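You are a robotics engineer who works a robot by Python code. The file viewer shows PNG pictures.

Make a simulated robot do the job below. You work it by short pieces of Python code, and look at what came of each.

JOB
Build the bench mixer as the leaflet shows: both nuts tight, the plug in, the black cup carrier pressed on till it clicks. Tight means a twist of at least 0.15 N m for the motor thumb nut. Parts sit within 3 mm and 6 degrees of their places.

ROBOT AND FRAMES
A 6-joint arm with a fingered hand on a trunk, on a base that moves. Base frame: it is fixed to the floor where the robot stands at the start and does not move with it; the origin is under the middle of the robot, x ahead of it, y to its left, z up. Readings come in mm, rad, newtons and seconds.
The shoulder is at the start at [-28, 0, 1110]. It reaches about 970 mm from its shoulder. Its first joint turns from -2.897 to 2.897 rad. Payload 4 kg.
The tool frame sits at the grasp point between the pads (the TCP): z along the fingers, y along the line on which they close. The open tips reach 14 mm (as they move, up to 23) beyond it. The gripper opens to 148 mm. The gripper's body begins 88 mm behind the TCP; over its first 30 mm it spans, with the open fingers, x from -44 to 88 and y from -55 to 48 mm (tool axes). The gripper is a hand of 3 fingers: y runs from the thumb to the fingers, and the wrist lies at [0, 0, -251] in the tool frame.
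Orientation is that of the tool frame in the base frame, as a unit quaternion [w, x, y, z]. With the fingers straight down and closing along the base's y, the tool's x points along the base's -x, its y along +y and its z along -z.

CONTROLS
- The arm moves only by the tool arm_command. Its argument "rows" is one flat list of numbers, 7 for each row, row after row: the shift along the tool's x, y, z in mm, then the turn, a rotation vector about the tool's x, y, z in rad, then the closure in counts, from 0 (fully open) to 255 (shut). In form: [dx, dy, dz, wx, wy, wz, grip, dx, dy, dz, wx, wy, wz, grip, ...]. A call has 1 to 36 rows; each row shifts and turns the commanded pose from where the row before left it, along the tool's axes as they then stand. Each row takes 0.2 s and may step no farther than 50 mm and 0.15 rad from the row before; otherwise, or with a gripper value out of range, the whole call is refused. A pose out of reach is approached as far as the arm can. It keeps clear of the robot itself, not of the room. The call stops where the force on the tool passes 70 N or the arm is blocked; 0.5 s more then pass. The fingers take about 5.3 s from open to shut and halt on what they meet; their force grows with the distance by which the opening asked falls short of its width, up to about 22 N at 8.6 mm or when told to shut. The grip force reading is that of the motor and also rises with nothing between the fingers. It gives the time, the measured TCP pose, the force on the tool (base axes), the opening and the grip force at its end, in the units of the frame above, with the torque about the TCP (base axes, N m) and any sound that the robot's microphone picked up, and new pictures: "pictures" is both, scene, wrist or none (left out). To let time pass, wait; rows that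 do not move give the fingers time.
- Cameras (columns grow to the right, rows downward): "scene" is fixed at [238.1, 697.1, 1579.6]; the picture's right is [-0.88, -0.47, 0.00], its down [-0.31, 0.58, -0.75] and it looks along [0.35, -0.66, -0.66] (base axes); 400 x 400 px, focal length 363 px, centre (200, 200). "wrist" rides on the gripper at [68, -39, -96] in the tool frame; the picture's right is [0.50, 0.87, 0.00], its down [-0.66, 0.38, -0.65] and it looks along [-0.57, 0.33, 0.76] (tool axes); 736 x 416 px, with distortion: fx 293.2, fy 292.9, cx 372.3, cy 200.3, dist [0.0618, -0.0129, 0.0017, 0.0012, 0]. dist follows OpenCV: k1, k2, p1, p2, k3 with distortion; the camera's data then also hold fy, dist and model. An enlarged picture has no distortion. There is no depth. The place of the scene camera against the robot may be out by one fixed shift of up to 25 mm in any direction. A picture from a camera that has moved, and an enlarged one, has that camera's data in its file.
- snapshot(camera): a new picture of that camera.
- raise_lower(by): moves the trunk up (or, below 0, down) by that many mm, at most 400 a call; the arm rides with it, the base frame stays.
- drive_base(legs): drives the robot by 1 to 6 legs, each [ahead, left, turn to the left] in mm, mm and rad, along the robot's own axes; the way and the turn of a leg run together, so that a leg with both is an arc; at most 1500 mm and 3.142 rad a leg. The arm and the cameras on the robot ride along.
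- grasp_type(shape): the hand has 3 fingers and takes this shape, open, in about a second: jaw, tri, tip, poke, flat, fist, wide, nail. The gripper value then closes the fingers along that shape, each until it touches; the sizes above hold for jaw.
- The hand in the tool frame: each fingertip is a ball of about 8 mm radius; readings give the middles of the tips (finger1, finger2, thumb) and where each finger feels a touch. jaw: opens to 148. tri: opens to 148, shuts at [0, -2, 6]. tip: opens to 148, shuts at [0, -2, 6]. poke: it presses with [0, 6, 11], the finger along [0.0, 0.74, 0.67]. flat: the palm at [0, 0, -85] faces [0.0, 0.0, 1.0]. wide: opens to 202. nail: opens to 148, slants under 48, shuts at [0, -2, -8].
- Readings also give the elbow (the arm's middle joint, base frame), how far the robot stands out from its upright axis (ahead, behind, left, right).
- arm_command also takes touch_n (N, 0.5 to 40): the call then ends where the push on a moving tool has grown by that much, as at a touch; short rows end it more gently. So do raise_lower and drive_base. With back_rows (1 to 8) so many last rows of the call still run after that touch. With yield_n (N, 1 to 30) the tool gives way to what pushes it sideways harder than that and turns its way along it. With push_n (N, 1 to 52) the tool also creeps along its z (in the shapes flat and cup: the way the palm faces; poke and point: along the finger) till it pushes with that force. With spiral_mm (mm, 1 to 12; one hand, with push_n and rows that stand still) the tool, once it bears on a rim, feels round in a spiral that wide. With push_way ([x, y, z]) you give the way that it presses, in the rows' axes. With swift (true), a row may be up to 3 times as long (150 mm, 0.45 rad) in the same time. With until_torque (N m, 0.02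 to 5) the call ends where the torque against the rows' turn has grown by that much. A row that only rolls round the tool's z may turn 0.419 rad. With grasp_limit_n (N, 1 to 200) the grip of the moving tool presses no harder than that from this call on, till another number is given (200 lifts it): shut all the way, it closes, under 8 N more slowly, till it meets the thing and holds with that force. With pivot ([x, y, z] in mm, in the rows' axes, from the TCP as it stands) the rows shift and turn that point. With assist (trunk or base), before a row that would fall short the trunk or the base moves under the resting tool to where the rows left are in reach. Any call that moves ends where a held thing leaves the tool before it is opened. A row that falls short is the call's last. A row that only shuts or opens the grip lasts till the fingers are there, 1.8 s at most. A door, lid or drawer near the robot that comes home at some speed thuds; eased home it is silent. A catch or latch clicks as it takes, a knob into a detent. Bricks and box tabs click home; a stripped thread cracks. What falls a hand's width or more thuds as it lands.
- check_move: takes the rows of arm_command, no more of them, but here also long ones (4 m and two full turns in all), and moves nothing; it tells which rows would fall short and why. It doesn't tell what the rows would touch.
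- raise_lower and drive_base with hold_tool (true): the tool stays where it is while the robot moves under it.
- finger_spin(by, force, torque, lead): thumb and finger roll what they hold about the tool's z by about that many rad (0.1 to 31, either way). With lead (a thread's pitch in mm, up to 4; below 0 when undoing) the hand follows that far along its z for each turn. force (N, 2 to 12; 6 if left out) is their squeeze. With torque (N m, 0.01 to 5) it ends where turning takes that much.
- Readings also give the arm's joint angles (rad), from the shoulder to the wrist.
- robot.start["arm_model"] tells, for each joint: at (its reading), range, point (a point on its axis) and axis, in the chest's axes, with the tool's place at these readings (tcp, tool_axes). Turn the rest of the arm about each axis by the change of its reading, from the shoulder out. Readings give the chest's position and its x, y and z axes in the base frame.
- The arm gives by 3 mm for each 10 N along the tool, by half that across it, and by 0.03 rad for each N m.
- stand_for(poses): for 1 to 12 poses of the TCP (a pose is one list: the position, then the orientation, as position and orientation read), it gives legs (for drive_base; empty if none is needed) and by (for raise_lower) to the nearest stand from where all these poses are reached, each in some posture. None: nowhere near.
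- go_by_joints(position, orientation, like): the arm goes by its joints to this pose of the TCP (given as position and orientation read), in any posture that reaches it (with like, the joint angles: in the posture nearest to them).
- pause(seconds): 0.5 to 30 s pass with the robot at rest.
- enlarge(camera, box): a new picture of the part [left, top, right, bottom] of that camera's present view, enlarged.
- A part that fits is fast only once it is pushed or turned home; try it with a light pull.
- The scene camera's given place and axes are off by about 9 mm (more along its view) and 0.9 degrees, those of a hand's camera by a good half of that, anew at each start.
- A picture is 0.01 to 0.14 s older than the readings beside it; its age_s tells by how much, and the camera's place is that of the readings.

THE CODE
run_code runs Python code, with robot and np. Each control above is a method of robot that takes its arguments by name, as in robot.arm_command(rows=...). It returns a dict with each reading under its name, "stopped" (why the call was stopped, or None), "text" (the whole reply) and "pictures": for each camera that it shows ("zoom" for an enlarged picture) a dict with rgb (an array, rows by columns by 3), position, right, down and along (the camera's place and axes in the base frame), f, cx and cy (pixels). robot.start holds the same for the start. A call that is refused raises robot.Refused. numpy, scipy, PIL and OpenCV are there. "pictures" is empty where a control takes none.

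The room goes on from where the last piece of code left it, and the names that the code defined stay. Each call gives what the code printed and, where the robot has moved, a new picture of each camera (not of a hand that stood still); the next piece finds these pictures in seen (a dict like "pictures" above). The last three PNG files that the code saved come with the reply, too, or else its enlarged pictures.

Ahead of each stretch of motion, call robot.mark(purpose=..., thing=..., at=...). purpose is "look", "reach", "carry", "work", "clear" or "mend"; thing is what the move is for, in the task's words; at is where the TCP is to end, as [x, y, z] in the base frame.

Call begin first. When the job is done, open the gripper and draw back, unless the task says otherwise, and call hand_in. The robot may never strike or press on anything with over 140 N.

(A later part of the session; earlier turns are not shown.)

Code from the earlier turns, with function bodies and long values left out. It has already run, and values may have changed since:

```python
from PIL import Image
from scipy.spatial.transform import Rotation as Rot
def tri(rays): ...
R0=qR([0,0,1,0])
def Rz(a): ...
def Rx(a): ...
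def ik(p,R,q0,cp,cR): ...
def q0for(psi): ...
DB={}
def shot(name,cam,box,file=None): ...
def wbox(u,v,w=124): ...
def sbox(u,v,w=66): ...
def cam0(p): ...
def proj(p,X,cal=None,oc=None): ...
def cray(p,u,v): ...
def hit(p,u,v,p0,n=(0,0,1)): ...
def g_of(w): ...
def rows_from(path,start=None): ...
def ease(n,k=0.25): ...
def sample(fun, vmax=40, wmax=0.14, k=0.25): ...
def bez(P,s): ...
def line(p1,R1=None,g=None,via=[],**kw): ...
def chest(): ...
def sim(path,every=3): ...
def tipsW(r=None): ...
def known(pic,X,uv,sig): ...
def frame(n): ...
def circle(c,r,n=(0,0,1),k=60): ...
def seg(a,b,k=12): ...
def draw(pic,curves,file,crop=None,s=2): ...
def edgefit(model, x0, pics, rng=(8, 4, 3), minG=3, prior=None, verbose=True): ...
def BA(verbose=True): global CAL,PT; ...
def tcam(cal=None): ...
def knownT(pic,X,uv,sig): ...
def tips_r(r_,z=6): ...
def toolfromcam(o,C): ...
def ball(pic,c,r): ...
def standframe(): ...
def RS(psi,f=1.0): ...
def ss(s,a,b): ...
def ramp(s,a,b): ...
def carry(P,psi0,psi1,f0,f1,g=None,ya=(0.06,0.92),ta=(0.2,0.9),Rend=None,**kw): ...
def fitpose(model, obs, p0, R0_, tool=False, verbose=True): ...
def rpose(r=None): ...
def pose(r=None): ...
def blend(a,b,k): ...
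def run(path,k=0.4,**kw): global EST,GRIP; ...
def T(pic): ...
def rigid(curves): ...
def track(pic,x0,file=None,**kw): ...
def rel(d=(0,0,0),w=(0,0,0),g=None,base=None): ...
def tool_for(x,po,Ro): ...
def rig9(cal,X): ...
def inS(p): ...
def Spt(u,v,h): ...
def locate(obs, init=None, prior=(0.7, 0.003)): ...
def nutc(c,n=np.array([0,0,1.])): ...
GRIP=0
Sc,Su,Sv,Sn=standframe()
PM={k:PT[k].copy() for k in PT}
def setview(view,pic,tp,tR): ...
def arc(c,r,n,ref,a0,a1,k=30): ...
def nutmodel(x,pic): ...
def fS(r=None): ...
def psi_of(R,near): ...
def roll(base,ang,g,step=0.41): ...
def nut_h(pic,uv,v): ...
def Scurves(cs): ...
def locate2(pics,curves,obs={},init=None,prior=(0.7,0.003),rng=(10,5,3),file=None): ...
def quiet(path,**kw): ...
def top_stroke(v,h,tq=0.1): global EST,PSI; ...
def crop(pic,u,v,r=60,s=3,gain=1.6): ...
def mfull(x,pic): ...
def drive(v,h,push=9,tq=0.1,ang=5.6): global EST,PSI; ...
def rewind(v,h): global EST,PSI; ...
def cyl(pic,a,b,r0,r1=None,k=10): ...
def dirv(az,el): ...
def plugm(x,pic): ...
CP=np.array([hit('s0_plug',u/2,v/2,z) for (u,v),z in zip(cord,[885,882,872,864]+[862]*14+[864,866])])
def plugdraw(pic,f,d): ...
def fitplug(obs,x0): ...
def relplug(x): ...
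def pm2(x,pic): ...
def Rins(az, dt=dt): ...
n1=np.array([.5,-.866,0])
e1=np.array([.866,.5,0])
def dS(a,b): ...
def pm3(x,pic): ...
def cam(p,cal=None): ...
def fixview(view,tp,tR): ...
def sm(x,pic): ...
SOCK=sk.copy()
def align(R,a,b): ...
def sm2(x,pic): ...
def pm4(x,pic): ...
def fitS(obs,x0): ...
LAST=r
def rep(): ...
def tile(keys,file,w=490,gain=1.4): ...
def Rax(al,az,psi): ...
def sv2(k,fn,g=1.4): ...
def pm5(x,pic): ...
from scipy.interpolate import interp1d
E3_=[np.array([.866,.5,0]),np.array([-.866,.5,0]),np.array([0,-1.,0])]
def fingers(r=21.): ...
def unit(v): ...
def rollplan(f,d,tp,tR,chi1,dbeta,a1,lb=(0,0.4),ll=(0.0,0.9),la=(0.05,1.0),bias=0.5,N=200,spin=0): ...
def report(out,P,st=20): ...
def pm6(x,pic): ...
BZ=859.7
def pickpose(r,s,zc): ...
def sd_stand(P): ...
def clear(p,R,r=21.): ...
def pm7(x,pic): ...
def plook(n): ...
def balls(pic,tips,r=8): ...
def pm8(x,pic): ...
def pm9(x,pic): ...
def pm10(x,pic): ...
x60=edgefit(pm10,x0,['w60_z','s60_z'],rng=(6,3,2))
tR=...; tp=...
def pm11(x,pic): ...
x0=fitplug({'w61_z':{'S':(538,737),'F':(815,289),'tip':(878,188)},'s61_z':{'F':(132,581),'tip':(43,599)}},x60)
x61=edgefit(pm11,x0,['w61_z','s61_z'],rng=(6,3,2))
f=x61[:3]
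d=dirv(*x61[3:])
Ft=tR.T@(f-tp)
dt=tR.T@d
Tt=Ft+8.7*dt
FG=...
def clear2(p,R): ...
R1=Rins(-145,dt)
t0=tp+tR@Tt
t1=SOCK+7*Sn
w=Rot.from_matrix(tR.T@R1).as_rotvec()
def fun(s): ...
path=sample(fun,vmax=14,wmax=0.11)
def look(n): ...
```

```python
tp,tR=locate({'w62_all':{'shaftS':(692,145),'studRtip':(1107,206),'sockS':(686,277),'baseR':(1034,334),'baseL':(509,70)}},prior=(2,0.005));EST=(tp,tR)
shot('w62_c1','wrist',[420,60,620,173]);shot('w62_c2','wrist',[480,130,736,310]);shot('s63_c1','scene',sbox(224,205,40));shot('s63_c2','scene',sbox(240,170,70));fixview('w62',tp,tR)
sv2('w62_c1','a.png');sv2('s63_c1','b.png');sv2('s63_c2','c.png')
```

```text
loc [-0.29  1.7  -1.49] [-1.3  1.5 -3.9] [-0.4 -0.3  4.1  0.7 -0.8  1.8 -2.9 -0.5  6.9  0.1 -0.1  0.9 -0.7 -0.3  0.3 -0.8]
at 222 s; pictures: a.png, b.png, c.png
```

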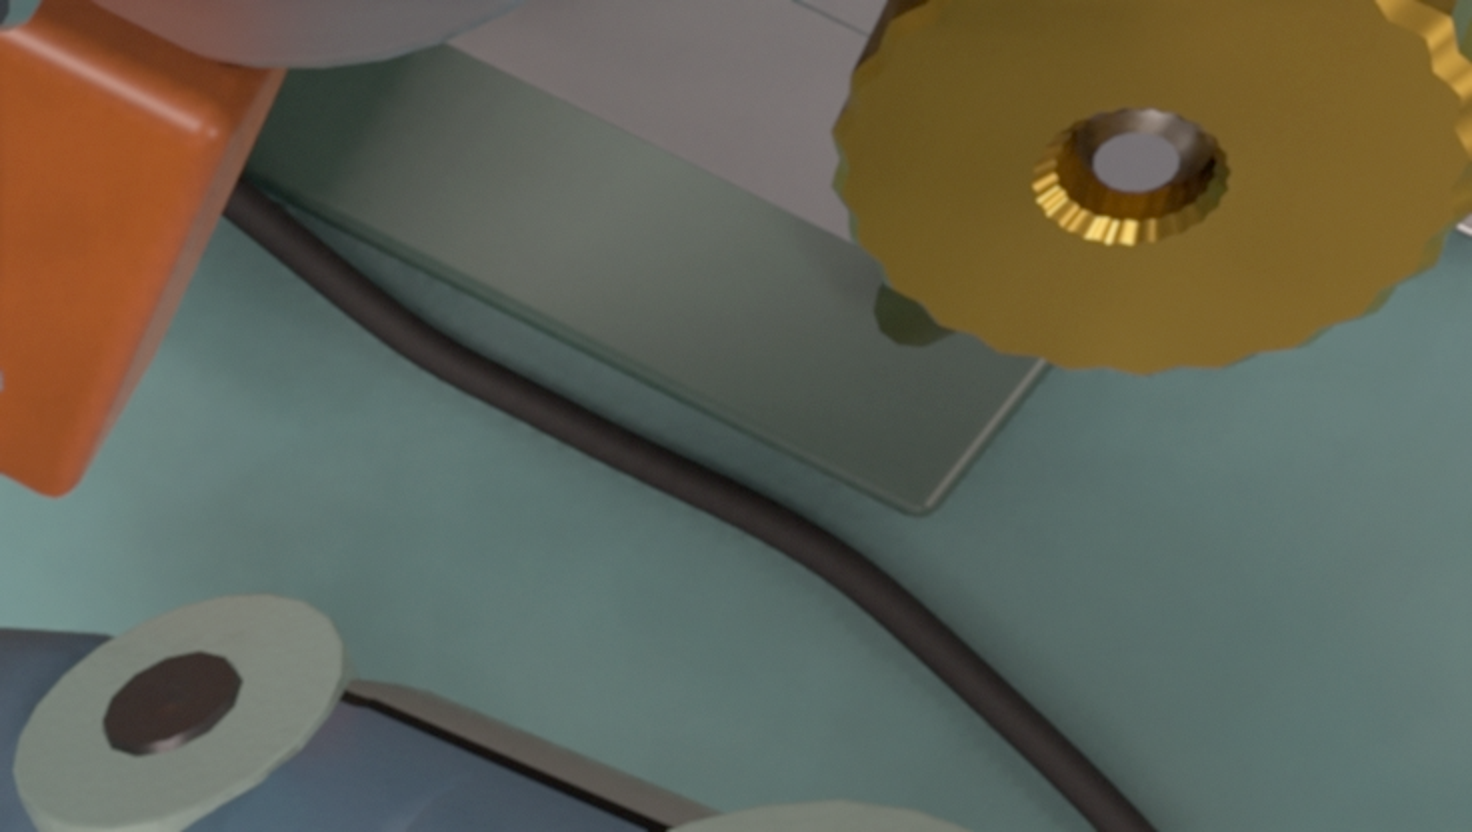

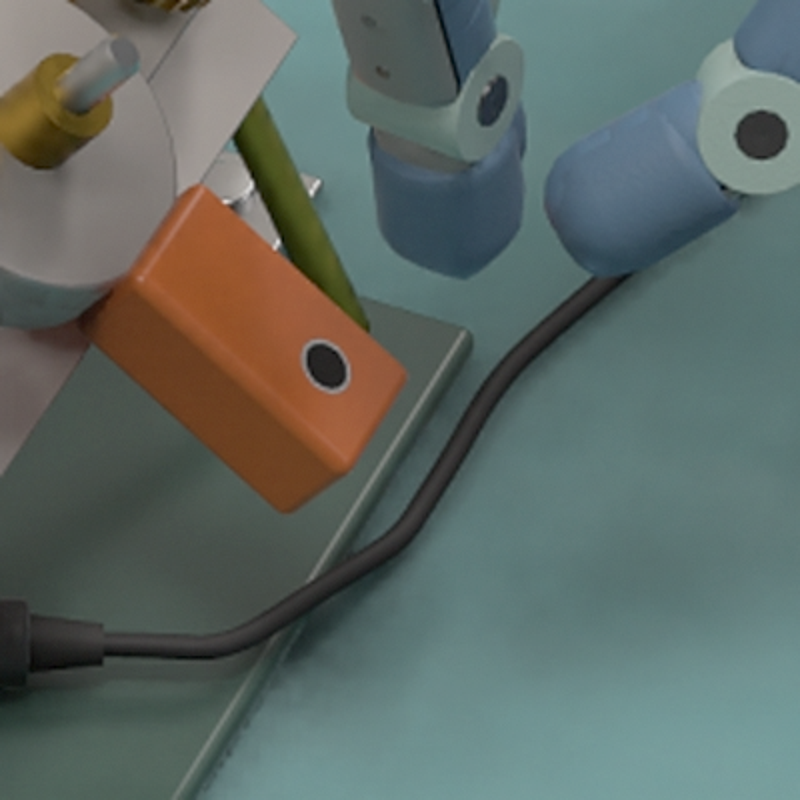

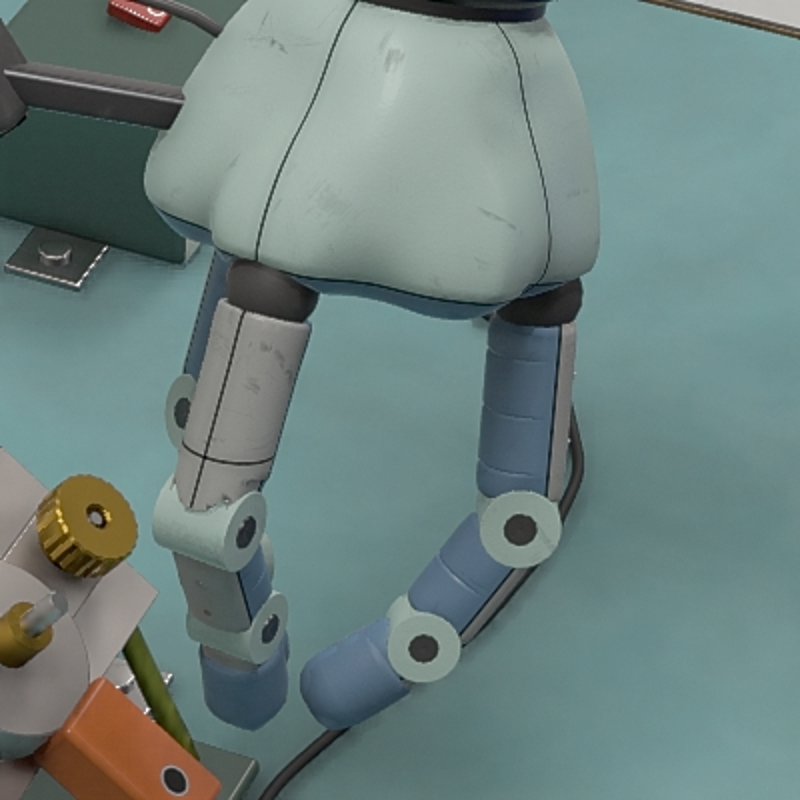

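```python
EST=rpose()
tp,tR=locate({'w62_all':{'shaftS':(692,145),'studRtip':(1107,206),'sockS':(686,277),'boltR':(1257,165)}},prior=(2,0.005));EST=(tp,tR);fixview('w62',tp,tR)
print('base corner',tri([cray('w62_c1',922/2,516/2),cray('s63_c1',471/2,336/2),cray('w54_all',930/2,254/2),cray('w57_all',641/2,758/2)]))
print('base corner L',tri([cray('w62_all',509/2,70/2),cray('s54_all',181/2,667/2),cray('w57_all',588/2,33/2)]))
sc=np.array([(105,645),(160,645),(215,645),(255,632),(310,595),(360,565),(398,540),(420,505),(450,460),(480,410),(510,367),(560,325),(620,276)],float)
si=interp1d(np.arange(len(sc)),sc,axis=0)(np.linspace(0,len(sc)-1,400))
for w in[(240,203),(320,268),(420,347),(550,415),(700,486),(800,540),(880,598),(1000,706),(1120,822)]:
    c=[tri([cray('w62_c1',w[0]/2,w[1]/2),cray('s63_c1',*(s/2))]) for s in si];j=int(np.argmin([k[1][0] for k in c]));print(w,si[j].round(0),(c[j][0]-[0,0,BZ]).round(1),c[j][1])
print([(hit('w62_all',u/2,v/2,BZ+2)).round(0) for u,v in[(1060,400),(1120,465),(1170,530),(1230,585),(1300,635),(1370,680),(1465,720)]])
print([(hit('s63_c2',u/2,v/2,BZ+2)).round(0) for u,v in[(330,738),(470,640),(520,580),(565,505),(577,465),(572,420)]])
print('plug',[hit('s63_z',u/2,v/2,BZ+9).round(1) for u,v in[(72,443),(150,445),(365,448),(447,449),(570,452)]])
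# plate thickness
def bm(x,pic):
    a=np.array([x[0],-10,0.]);b=np.array([x[1],112,0.])
    return [seg(a+[0,0,x[2]],b+[0,0,x[2]],30)]
shot('s63_b','scene',sbox(207,233,16));sv2('s63_b','a.png',1.5)
Image.fromarray(np.hstack([crop('w57_all',600,60,r=60,s=5),crop('w57_all',650,730,r=60,s=5)])).save('b.png')
sv2('w57_z','c.png',1.6)
```

```text
loc [0.21 1.24 1.04] [ 1.6  5.8 -2.3] [ 0.  -0.3  0.3  0.3 -0.5  1.  -0.5  0.1  0.1  0.6  0.5  0.3  1.2 -0.5]
base corner (array([535.309, -18.121, 862.755]), [0.4, 0.3, 0.3, 0.2])
base corner L (array([530.726, 121.251, 862.049]), [0.1, 0.1, 0.1])
(240, 203) [313. 593.] [532.   42.7   6.7] [0.0, 0.0]
(320, 268) [352. 570.] [530.   34.2   4.7] [0.0, 0.0]
(420, 347) [399. 538.] [527.7  23.6   2.4] [0.0, 0.0]
(550, 415) [435. 483.] [527.9  11.3   2.4] [0.0, 0.0]
(700, 486) [471. 425.] [528.5  -2.4   1.6] [0.0, 0.0]
(800, 540) [498. 384.] [528.6 -11.8   1.6] [0.0, 0.0]
(880, 598) [527. 352.] [527.6 -20.    1.4] [0.0, 0.0]
(1000, 706) [586. 304.] [524.5 -33.7   0.9] [0.0, 0.0]
(1120, 822) [620. 276.] [522.2 -46.6  -1.3] [2.6, 2.6]
[array([525., -33., 862.]), array([519., -55., 862.]), array([511., -75., 862.]), array([506., -95., 862.]), array([ 504., -116.,  862.]), array([ 503., -136.,  862.]), array([ 505., -157.,  862.])]
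[array([524., -36., 862.]), array([506., -86., 862.]), array([ 504., -115.,  862.]), array([ 505., -149.,  862.]), array([ 508., -166.,  862.]), array([ 516., -184.,  862.])]
plug [array([593.3,  86.3, 868.7]), array([584.7,  82.3, 868.7]), array([561.2,  70.9, 868.7]), array([552.3,  66.5, 868.7]), array([538.7,  60.2, 868.7])]
at 222 s; pictures: a.png, b.png, c.png
```

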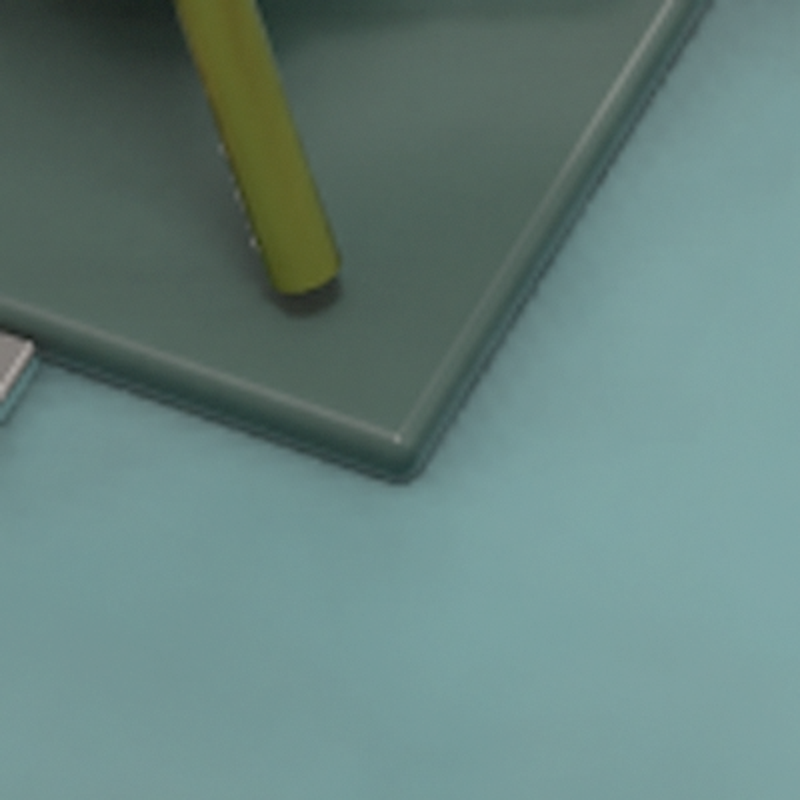

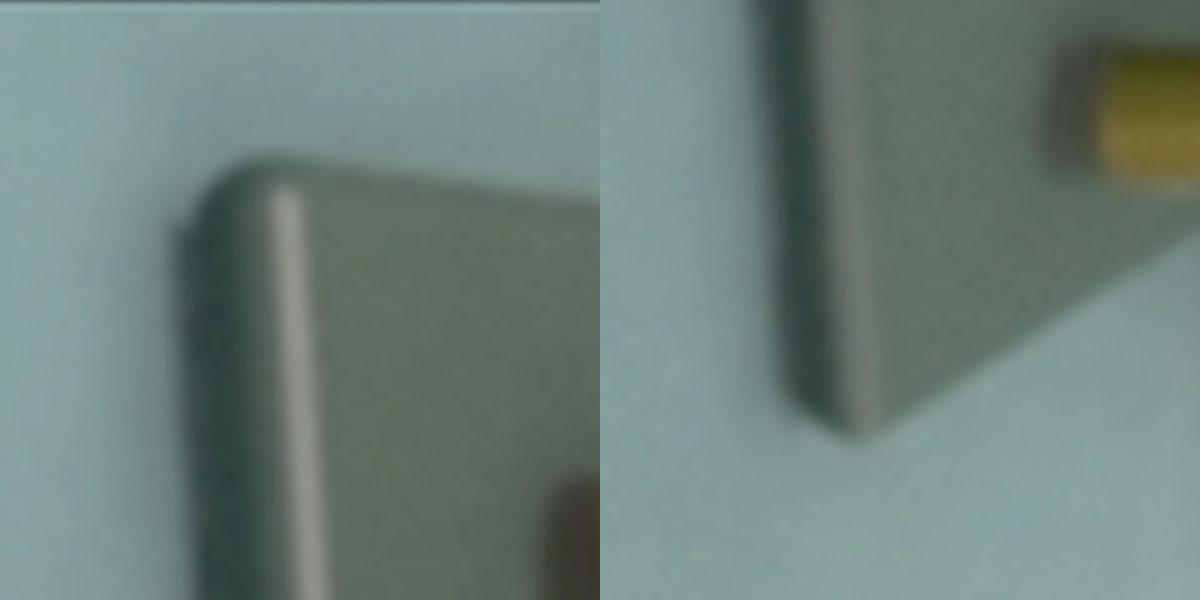

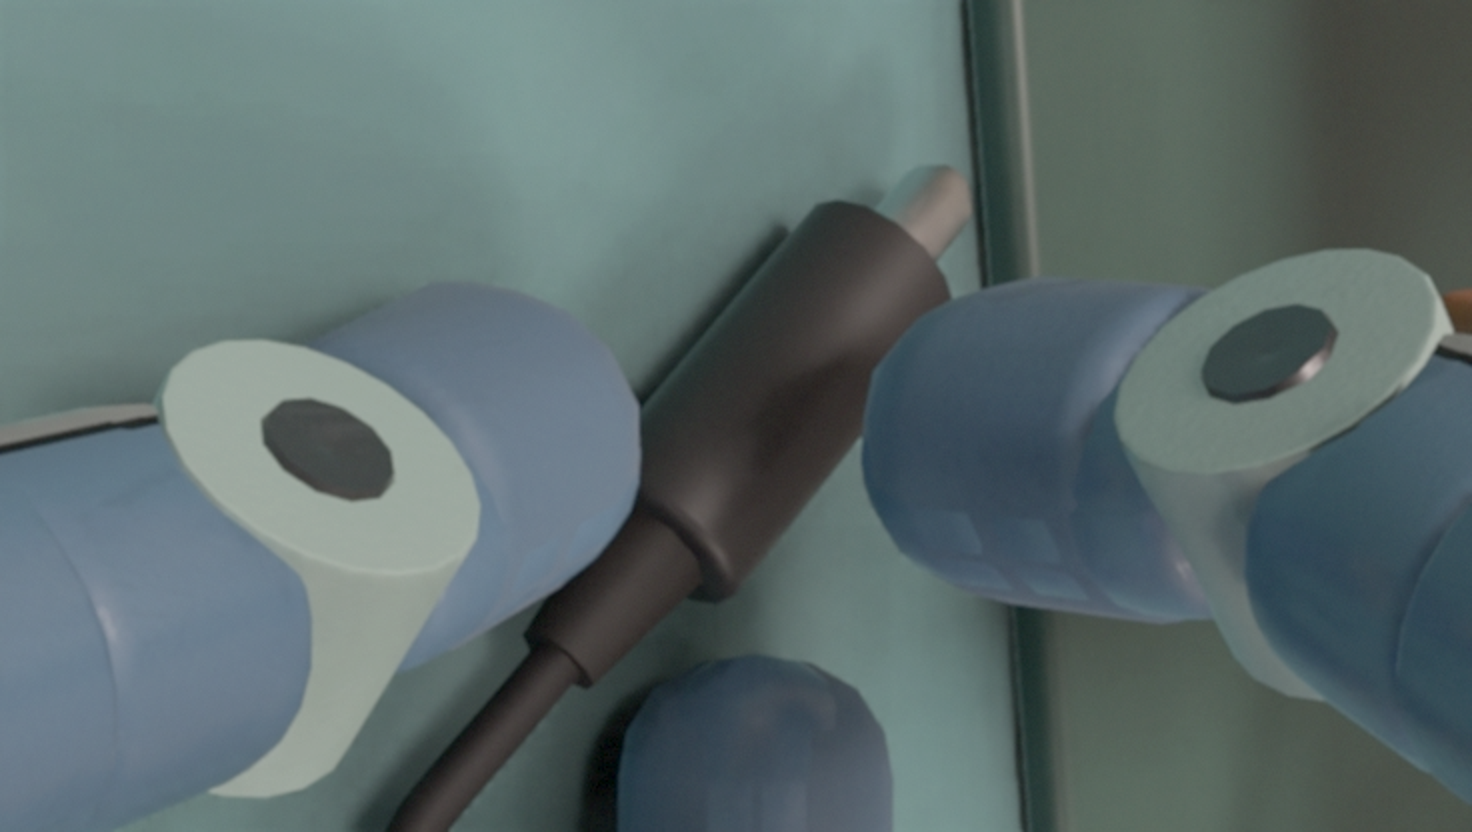

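```python
shot('w62_room','wrist',[0,40,560,356]);fixview('w62',tp,tR)
grid=[(seg(np.array([x,-400,0.]),np.array([x,1200,0.]),30),(255,255,0)) for x in(-600,-300,0,300)]+[(seg(np.array([-600,y,0.]),np.array([300,y,0.]),30),(0,255,255) if y!=600 else (255,0,0)) for y in(0,300,600,900,1200)]
DB['w62_room']['rgb']=(255*(DB['w62_room']['rgb']/255.)**(1/1.4)).astype(np.uint8)
draw('w62_room',grid,'a.png')
def Rpk(hd,tilt=47): return Rz(hd-90)@Rx(tilt)@Rz(-60)@R0
def ppose(PF,hd,r,s,z,tilt=47):
    R=Rpk(hd,tilt);D=dirv(np.radians(hd),0);mid=(E3_[1]+E3_[2])/2*r+[0,0,6.]
    return np.r_[(np.array(PF)[:2]-s*D[:2]),z]-R@mid,R
def Rfing(az,tilt): return Rpk(az,-tilt)
print((tR@E3_[0]).round(2),Rfing(-15,7)@E3_[0])
cp,cR=chest()
Pz=[(np.array([480,-35,880.]),Rfing(-15,7)),(np.array([430,-120,880.]),Rfing(-25,7)),ppose([500,0],62,15,21,870),ppose([548,17],2,15,21,870),(SOCK+40*Sn,Rins(-150,unit(np.array([.35,.2,.9])))),(SOCK+25*Sn,RS(90)),(np.array([629,326,905.]),Rz(-120)@R0),(Spt(.8,1,100),RS(-120)),(Spt(.8,1,62),RS(-120))]
for sh in[(0,180),(0,215),(20,240)]:
    c=cp+np.r_[sh,0];q=np.array(LAST['joint angles']);print(sh)
    for k in(0.33,0.66,1): q,e,m=ik(tp,tR,q,cp+k*np.r_[sh,0],cR)
    prev=(tp,tR)
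    for p,R in Pz:
        w=Rot.from_matrix(prev[1].T@R).as_rotvec();j6=9
        for k in np.linspace(0.1,1,10):
            q,e,m=ik(prev[0]+(p-prev[0])*k,prev[1]@Rot.from_rotvec(w*k).as_matrix(),q,c,cR);j6=min(j6,abs(q[5]))
        print('  ',p.round(0),q.round(2),e,m,'minJ6',round(j6,2),'rot',round(np.degrees(np.linalg.norm(w))));prev=(p,R)
print('bench edge',[hit('s54_all',u/2,v/2,BZ).round(0) for u,v in[(570,795),(700,500),(795,285)]])
```

```text
[ 0.78 -0.57 -0.25] [ 0.959 -0.257 -0.122]
(0, 180)
   [480. -35. 880.] [0.36 0.53 0.   1.83 0.06 0.77 0.91] 0.0 0.74 minJ6 0.77 rot 31
   [ 430. -120.  880.] [0.57 0.53 0.   1.85 0.09 0.76 0.84] 0.0 0.71 minJ6 0.76 rot 10
   [490. -18. 880.] [ 0.7   0.68  0.    1.9   1.09  1.06 -1.61] 0.0 0.67 minJ6 0.6 rot 99
   [528.  16. 880.] [ 0.37  0.49  0.    2.4   2.65  0.74 -1.96] 0.0 0.16 minJ6 0.74 rot 60
   [504.  51. 951.] [0.33 0.27 0.   2.08 0.62 0.58 0.65] 0.0 0.49 minJ6 0.29 rot 46
   [513.  52. 939.] [0.26 0.22 0.   2.38 2.38 0.28 0.53] 0.0 0.18 minJ6 0.28 rot 92
   [629. 326. 905.] [-0.33  0.74  0.    1.29 -0.06  0.97  0.88] 0.0 1.03 minJ6 0.27 rot 150
   [ 519.   52. 1015.] [ 0.26  0.04  0.    2.32  1.36  0.2  -1.05] 0.0 0.25 minJ6 0.16 rot 36
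   [541.  53. 984.] [ 0.24  0.15  0.    2.28  1.74  0.19 -1.42] 0.0 0.29 minJ6 0.19 rot 0
(0, 215)
   [480. -35. 880.] [0.42 0.55 0.   1.78 0.06 0.8  0.84] 0.0 0.79 minJ6 0.8 rot 31
   [ 430. -120.  880.] [0.63 0.57 0.   1.78 0.09 0.8  0.79] 0.0 0.79 minJ6 0.79 rot 10
   [490. -18. 880.] [ 0.75  0.72  0.    1.81  1.04  1.11 -1.58] 0.0 0.75 minJ6 0.64 rot 99
   [528.  16. 880.] [ 0.47  0.51  0.    2.36  2.51  0.73 -1.91] 0.0 0.21 minJ6 0.73 rot 60
   [504.  51. 951.] [0.41 0.29 0.   2.03 0.62 0.63 0.58] 0.0 0.53 minJ6 0.34 rot 46
   [513.  52. 939.] [0.36 0.24 0.   2.35 2.15 0.32 0.67] 0.0 0.21 minJ6 0.32 rot 92
   [629. 326. 905.] [-0.27  0.71  0.    1.34 -0.05  0.95  0.82] 0.0 1.06 minJ6 0.32 rot 150
   [ 519.   52. 1015.] [ 0.36  0.06  0.    2.29  1.33  0.27 -1.09] 0.0 0.28 minJ6 0.22 rot 36
   [541.  53. 984.] [ 0.33  0.17  0.    2.25  1.6   0.25 -1.35] 0.0 0.32 minJ6 0.25 rot 0
(20, 240)
   [480. -35. 880.] [0.49 0.54 0.   1.81 0.06 0.78 0.78] 0.0 0.76 minJ6 0.78 rot 31
   [ 430. -120.  880.] [0.69 0.57 0.   1.78 0.09 0.79 0.73] 0.0 0.78 minJ6 0.78 rot 10
   [490. -18. 880.] [ 0.81  0.73  0.    1.8   0.99  1.14 -1.6 ] 0.0 0.77 minJ6 0.66 rot 99
   [528.  16. 880.] [ 0.56  0.51  0.    2.37  2.42  0.76 -1.9 ] 0.0 0.19 minJ6 0.76 rot 60
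   [504.  51. 951.] [0.48 0.28 0.   2.06 0.64 0.65 0.49] 0.0 0.5 minJ6 0.38 rot 46
   [513.  52. 939.] [0.45 0.23 0.   2.38 2.05 0.37 0.7 ] 0.0 0.19 minJ6 0.37 rot 92
   [629. 326. 905.] [-0.24  0.65  0.    1.47 -0.05  0.88  0.79] 0.0 1.1 minJ6 0.37 rot 150
   [ 519.   52. 1015.] [ 0.45  0.05  0.    2.31  1.36  0.34 -1.19] 0.0 0.25 minJ6 0.24 rot 36
   [541.  53. 984.] [ 0.42  0.16  0.    2.28  1.59  0.3  -1.41] 0.0 0.29 minJ6 0.3 rot 0
bench edge [array([375., 111., 860.]), array([380., -63., 860.]), array([ 385., -220.,  860.])]
at 222 s; pictures: a.png
```

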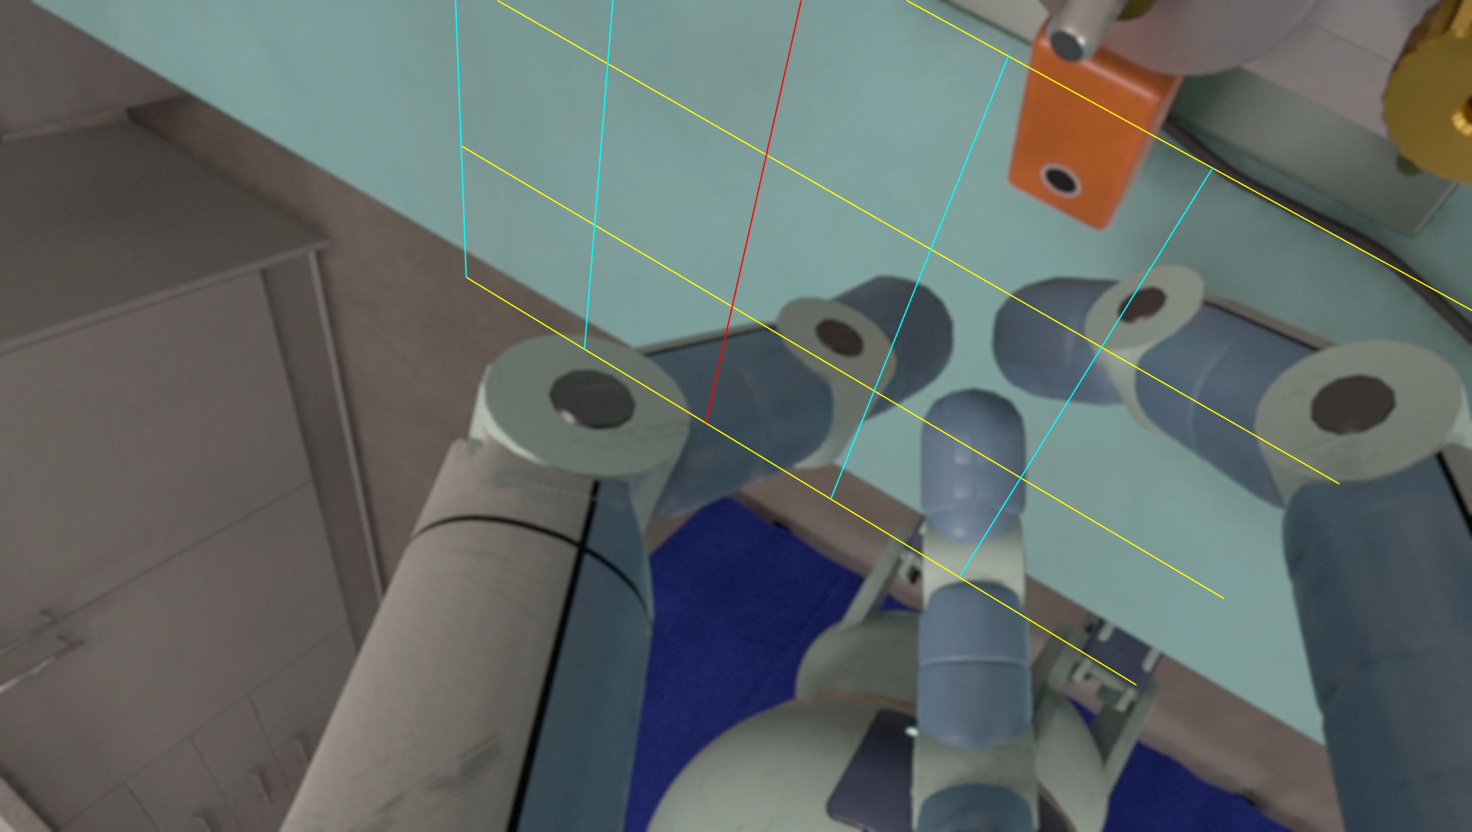

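```python
print(np.round(CP,0))
Rd=Rfing(-14,7);c1=E3_[0]*45+[0,0,6.]
Cg=np.array([524.2,-34.,BZ]);p1=Cg+[0,0,19.]-Rd@c1
w=Rot.from_matrix(tR.T@Rd).as_rotvec()
def fun(s): return bez([tp,tp+np.array([-28,-35,3.]),p1+np.array([-4,0,45.]),p1],s),tR@Rot.from_rotvec(w*ss(s,0.0,0.8)).as_matrix(),g_of(74)
path=sample(fun,vmax=12,wmax=0.1);print(len(path));sim(path,3)
def fingersr(r):
    k=(r-21)/24
    return [[e*r+[0,0,6.],e*(37.3+17*k)+[0,0,-10-5*k],e*(51+9*k)+[0,0,-40-4*k],e*40+[0,0,-88.]] for e in E3_]
def clear3(p,R,r):
    Fs=[np.vstack([np.linspace(p+R@x,p+R@y,8) for x,y in zip(F,F[1:])]) for F in fingersr(r)]
    return [round(float(sd_stand(x).min()-9),1) for x in Fs],round(float(sd_stand([p+R@tcam()[0]])[0]))
cl=[clear3(p,R,min(45,13+2.8*(i+1))) for i,(p,R,g) in enumerate(path)];print(cl)
assert min(min(c[0]) for c in cl)>8 and min(c[1] for c in cl)>28
robot.mark(purpose='mend',thing='plug',at=[float(v) for v in p1])
r=run(path,k=0.3)
shot('w64_all','wrist',[250,0,736,275]);sv2('w64_all','a.png');shot('s64_z','scene',sbox(235,195,40));sv2('s64_z','b.png');fixview('w64',*pose())
print({k:tuple((proj('w64_all',PM[k])*2).round(0).tolist()) for k in['sockS','boltR','plateBR','baseR']})
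```

```text
[[ 636. -250.  885.]
 [ 624. -256.  882.]
 [ 609. -265.  872.]
 [ 594. -272.  864.]
 [ 580. -278.  862.]
 [ 563. -292.  862.]
 [ 546. -311.  862.]
 [ 530. -323.  862.]
 [ 509. -328.  862.]
 [ 488. -326.  862.]
 [ 468. -313.  862.]
 [ 454. -291.  862.]
 [ 447. -267.  862.]
 [ 449. -245.  862.]
 [ 457. -218.  862.]
 [ 466. -190.  862.]
 [ 470. -164.  862.]
 [ 476. -136.  862.]
 [ 477. -115.  864.]
 [ 477. -100.  866.]]
13
0 [505.  42. 962.] [0.01 0.34 0.   1.92 0.54 0.84 1.32] 0.0 0.65 0.01
3 [490.  18. 958.] [0.02 0.32 0.   1.93 0.42 0.85 1.3 ] 0.0 0.63 0.07
6 [481.  -6. 940.] [-0.03  0.35  0.    1.93  0.16  0.84  1.31] 0.0 0.64 0.09
9 [480. -21. 911.] [-0.05  0.4   0.    1.93  0.04  0.78  1.31] 0.0 0.63 0.02
12 [482. -23. 890.] [-0.04  0.44  0.    1.94  0.04  0.73  1.3 ] 0.0 0.63 0.01
[([25.2, 41.9, 38.0], 100), ([27.6, 46.5, 40.9], 100), ([30.0, 53.6, 43.9], 99), ([32.0, 62.0, 45.2], 96), ([33.0, 70.5, 44.8], 90), ([33.3, 78.5, 44.3], 83), ([32.9, 86.3, 44.2], 74), ([31.8, 93.7, 44.8], 64), ([30.3, 100.0, 45.8], 54), ([29.2, 105.4, 45.3], 45), ([28.4, 110.2, 44.1], 38), ([27.8, 109.7, 43.0], 33), ([27.5, 108.4, 42.4], 31)]
time_s: 225.1
position: [482.0, -23.7, 889.1]
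orientation: [-0.023, 0.989, 0.139, -0.052]
wrist_force: [-0.6, 0.1, -0.8]
torque: [-0.01, -0.02, -0.01]
gripper_width: 73.5
grasp_force: 0.0
fingertips: [[38.4, 22.0, 5.5], [-39.0, 22.1, 6.4], [0.7, -45.2, 6.2]]
joint angles: [-0.042, 0.445, 0.0, 1.944, 0.042, 0.716, 1.299]
joints allow a turn about the tool's z of: [1.571, -4.189]
stopped: None
err [ 0.4 -0.3 -1. ] [ 1.5 -9.1 -0.2]
{'sockS': (-70.0, -399.0), 'boltR': (1189.0, -32.0), 'plateBR': (1124.0, 100.0), 'baseR': (705.0, 186.0)}
at 225 s; pictures: scene, wrist, a.png, b.png
```

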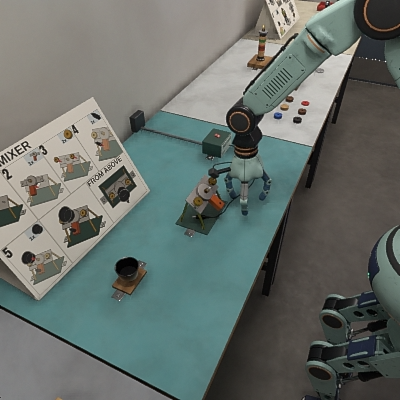

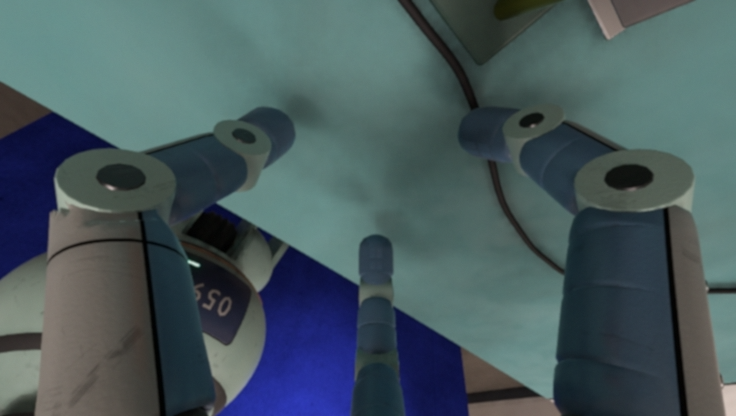

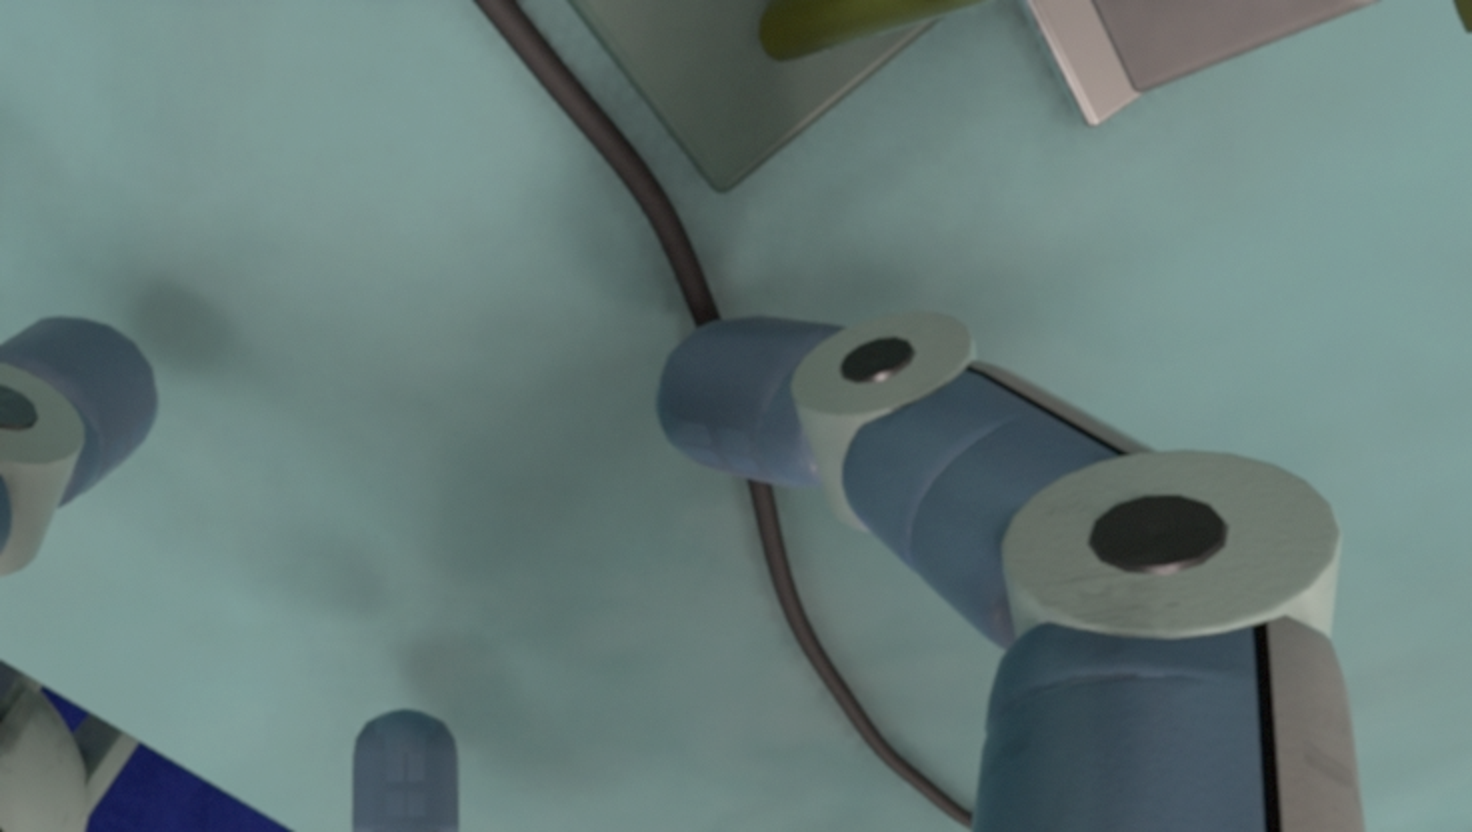

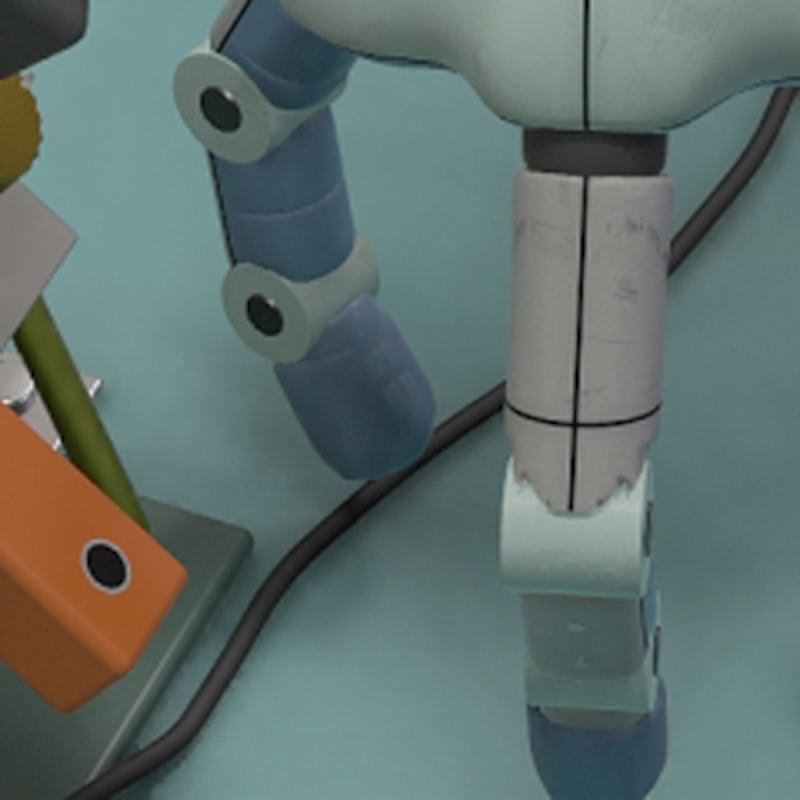

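```python
PM['baseR']=np.array([535.3,-18.1,862.8]);PM['baseL']=np.array([530.7,121.2,862.3])
tp,tR=locate({'w64_all':{'baseR':(722,193),'plateBR':(1141,91)}},prior=(2,0.004));EST=(tp,tR);fixview('w64',tp,tR)
for w_,s_ in[((877,360),(264,315)),((1158,534),(220,109))]:
    x,e=tri([cray('w64_all',w_[0]/2,w_[1]/2),cray('s64_z',s_[0]/2,s_[1]/2)]);q=tR.T@(x-tp);print(q.round(1),e,q@n1,q@e1)
C=[hit('w64_all',u/2,v/2,BZ+1.8) for u,v in[(500,5),(560,80),(620,155),(660,215),(685,265),(708,320),(761,490),(775,560),(800,625),(840,690),(880,750),(960,818)]];print(np.round(C,1))
print([hit('s64_z',u/2,v/2,BZ+1.8).round(1) for u,v in[(280,580),(330,527),(440,440),(500,398),(680,250),(740,175),(785,100)]])
print('tip',tp+tR@c1,tp+tR@np.array(LAST['fingertips'][0]))
```

```text
loc [-0.69  0.22 -0.5 ] [ 5.1 -2.6 -0.7] [-0.1 -0.6  0.   0.3 -0.3  0.1 -0.2  1.3 -0.6 -0.2]
[ 54.4  21.8 -11.2] [0.1, 0.1] 8.29083148634995 57.97874931008303
[ 59.3  23.8 -44.9] [0.1, 0.1] 9.088021519254413 63.280345450352435
[[ 528.1   14.6  861.5]
 [ 528.4    4.3  861.5]
 [ 528.7   -6.9  861.5]
 [ 528.3  -16.   861.5]
 [ 527.1  -23.4  861.5]
 [ 525.3  -31.9  861.5]
 [ 516.6  -61.   861.5]
 [ 511.3  -74.8  861.5]
 [ 507.3  -90.6  861.5]
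 [ 504.8 -110.   861.5]
 [ 502.7 -130.4  861.5]
 [ 505.4 -160.7  861.5]]
[array([528.6, -12.6, 861.5]), array([526.7, -26. , 861.5]), array([520.1, -50.2, 861.5]), array([515.9, -62.5, 861.5]), array([ 504.9, -105.3,  861.5]), array([ 503.3, -125.5,  861.5]), array([ 503.7, -145.3,  861.5])]
tip [523.691 -33.854 878.06 ] [523.067 -33.549 878.645]
at 225 s; pictures: none, as the robot has not moved
```

```python
Cg=np.array([524.7,-34.,BZ])+3.2*dirv(np.radians(-13),0)
p1=Cg+[0,0,9.2]-tR@c1
robot.mark(purpose='mend',thing='plug',at=[float(v) for v in p1])
path=line(p1,tR,via=[p1+np.array([0,0,5.])],vmax=3)+[(p1,tR,GRIP)]*2
r=run(path,k=0.1)
shot('w65_all','wrist',[250,0,736,275]);sv2('w65_all','a.png');shot('s65_z','scene',sbox(235,195,40));sv2('s65_z','b.png');fixview('w65',*pose())
tp,tR=pose()
for t in LAST['fingertips'][:1]+[t for t in LAST.get('touch',[]) if t is not None and not isinstance(t,str)]: print(tp+tR@np.array(t)-[0,0,BZ])
```

```text
time_s: 226.7
position: [486.3, -24.5, 880.7]
orientation: [-0.022, 0.989, 0.139, -0.05]
wrist_force: [-0.7, 0.6, 1.8]
mean force: [0.0, 0.12, 1.78]
torque: [-0.05, -0.06, 0.0]
gripper_width: 73.5
grasp_force: 0.0
fingertips: [[38.4, 22.0, 5.5], [-39.0, 22.1, 6.4], [0.7, -45.2, 6.2]]
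joint angles: [-0.04, 0.468, 0.0, 1.932, 0.042, 0.702, 1.297]
joints allow a turn about the tool's z of: [1.571, -4.189]
stopped: None
err [ 1.2 -0.4  0.5] [-5.5 -8.   0.6]
[527.319 -34.457   9.878]
at 227 s; pictures: scene, wrist, a.png, b.png
```

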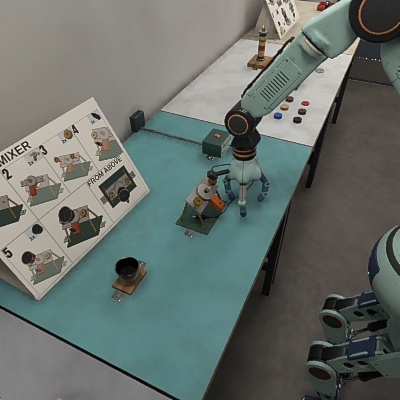

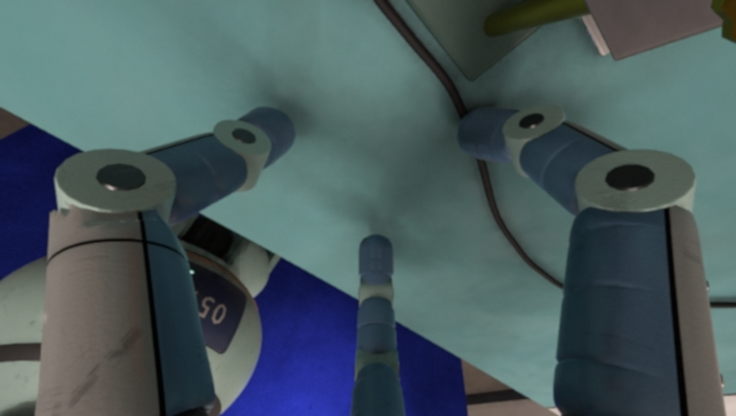

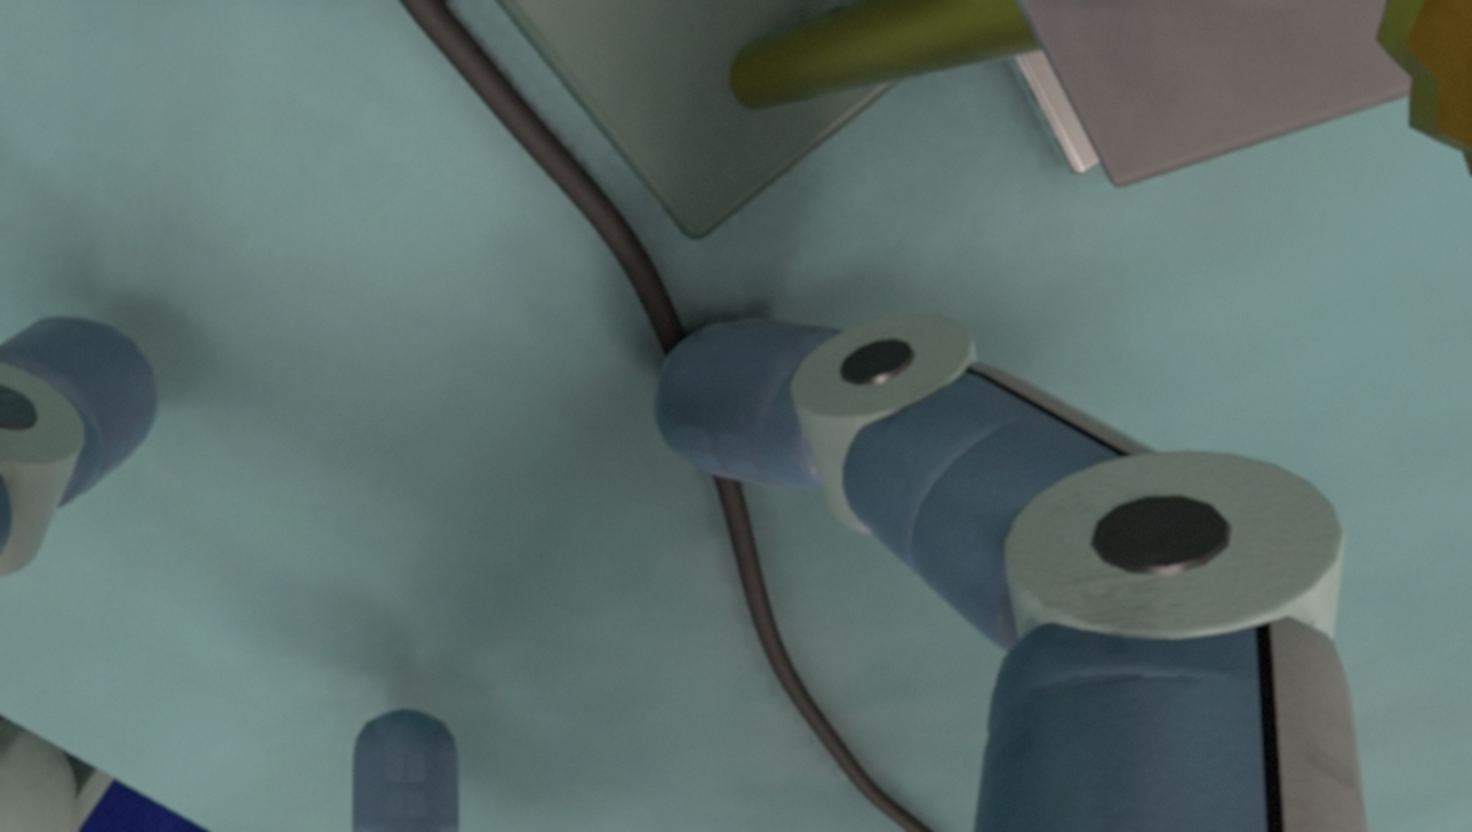

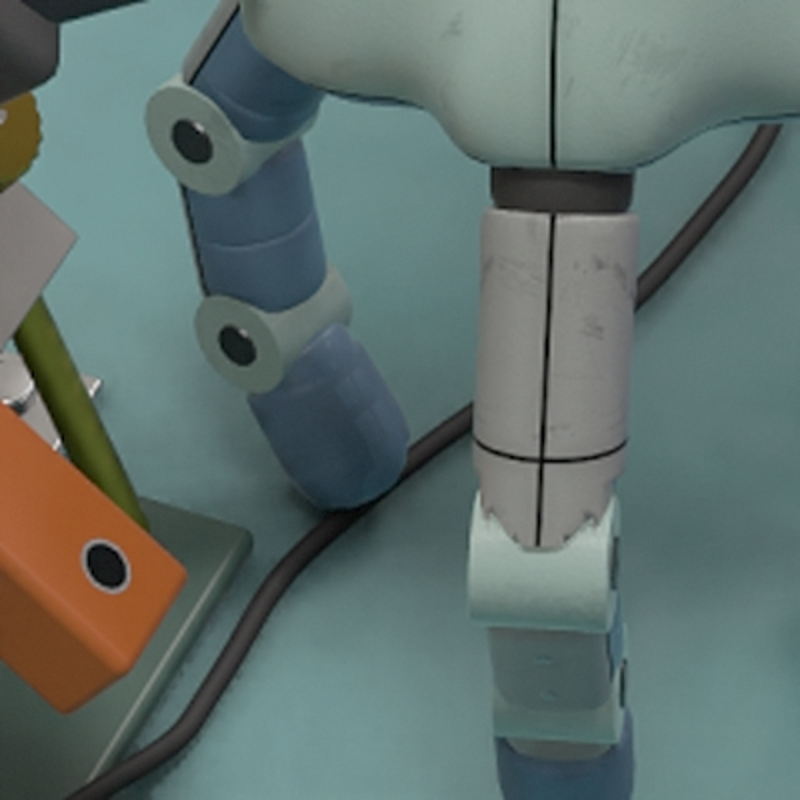

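```python
tp,tR=pose();p1=tp+34*dirv(np.radians(238),0)
robot.mark(purpose='mend',thing='plug',at=[float(v) for v in tp+130*dirv(np.radians(232),0)])
path=line(p1,tR,vmax=9)
r=run(path,k=0.1)
shot('w66_all','wrist',[250,0,736,275]);sv2('w66_all','a.png');shot('s66_z','scene',sbox(230,195,90));sv2('s66_z','b.png');fixview('w66',*pose())
```

```text
time_s: 228.2
position: [469.5, -52.9, 881.1]
orientation: [-0.021, 0.989, 0.141, -0.05]
wrist_force: [1.2, 1.4, 2.8]
torque: [0.02, -0.15, 0.08]
gripper_width: 74.2
grasp_force: 0.1
fingertips: [[38.2, 23.2, 6.0], [-39.0, 22.1, 6.4], [0.7, -45.2, 6.2]]
joint angles: [0.024, 0.436, 0.0, 1.998, 0.049, 0.668, 1.223]
joints allow a turn about the tool's z of: [1.745, -4.189]
stopped: None
err [2.3 0.1 0.9] [-6.7 -7.6  4.6]
at 228 s; pictures: scene, wrist, a.png, b.png
```

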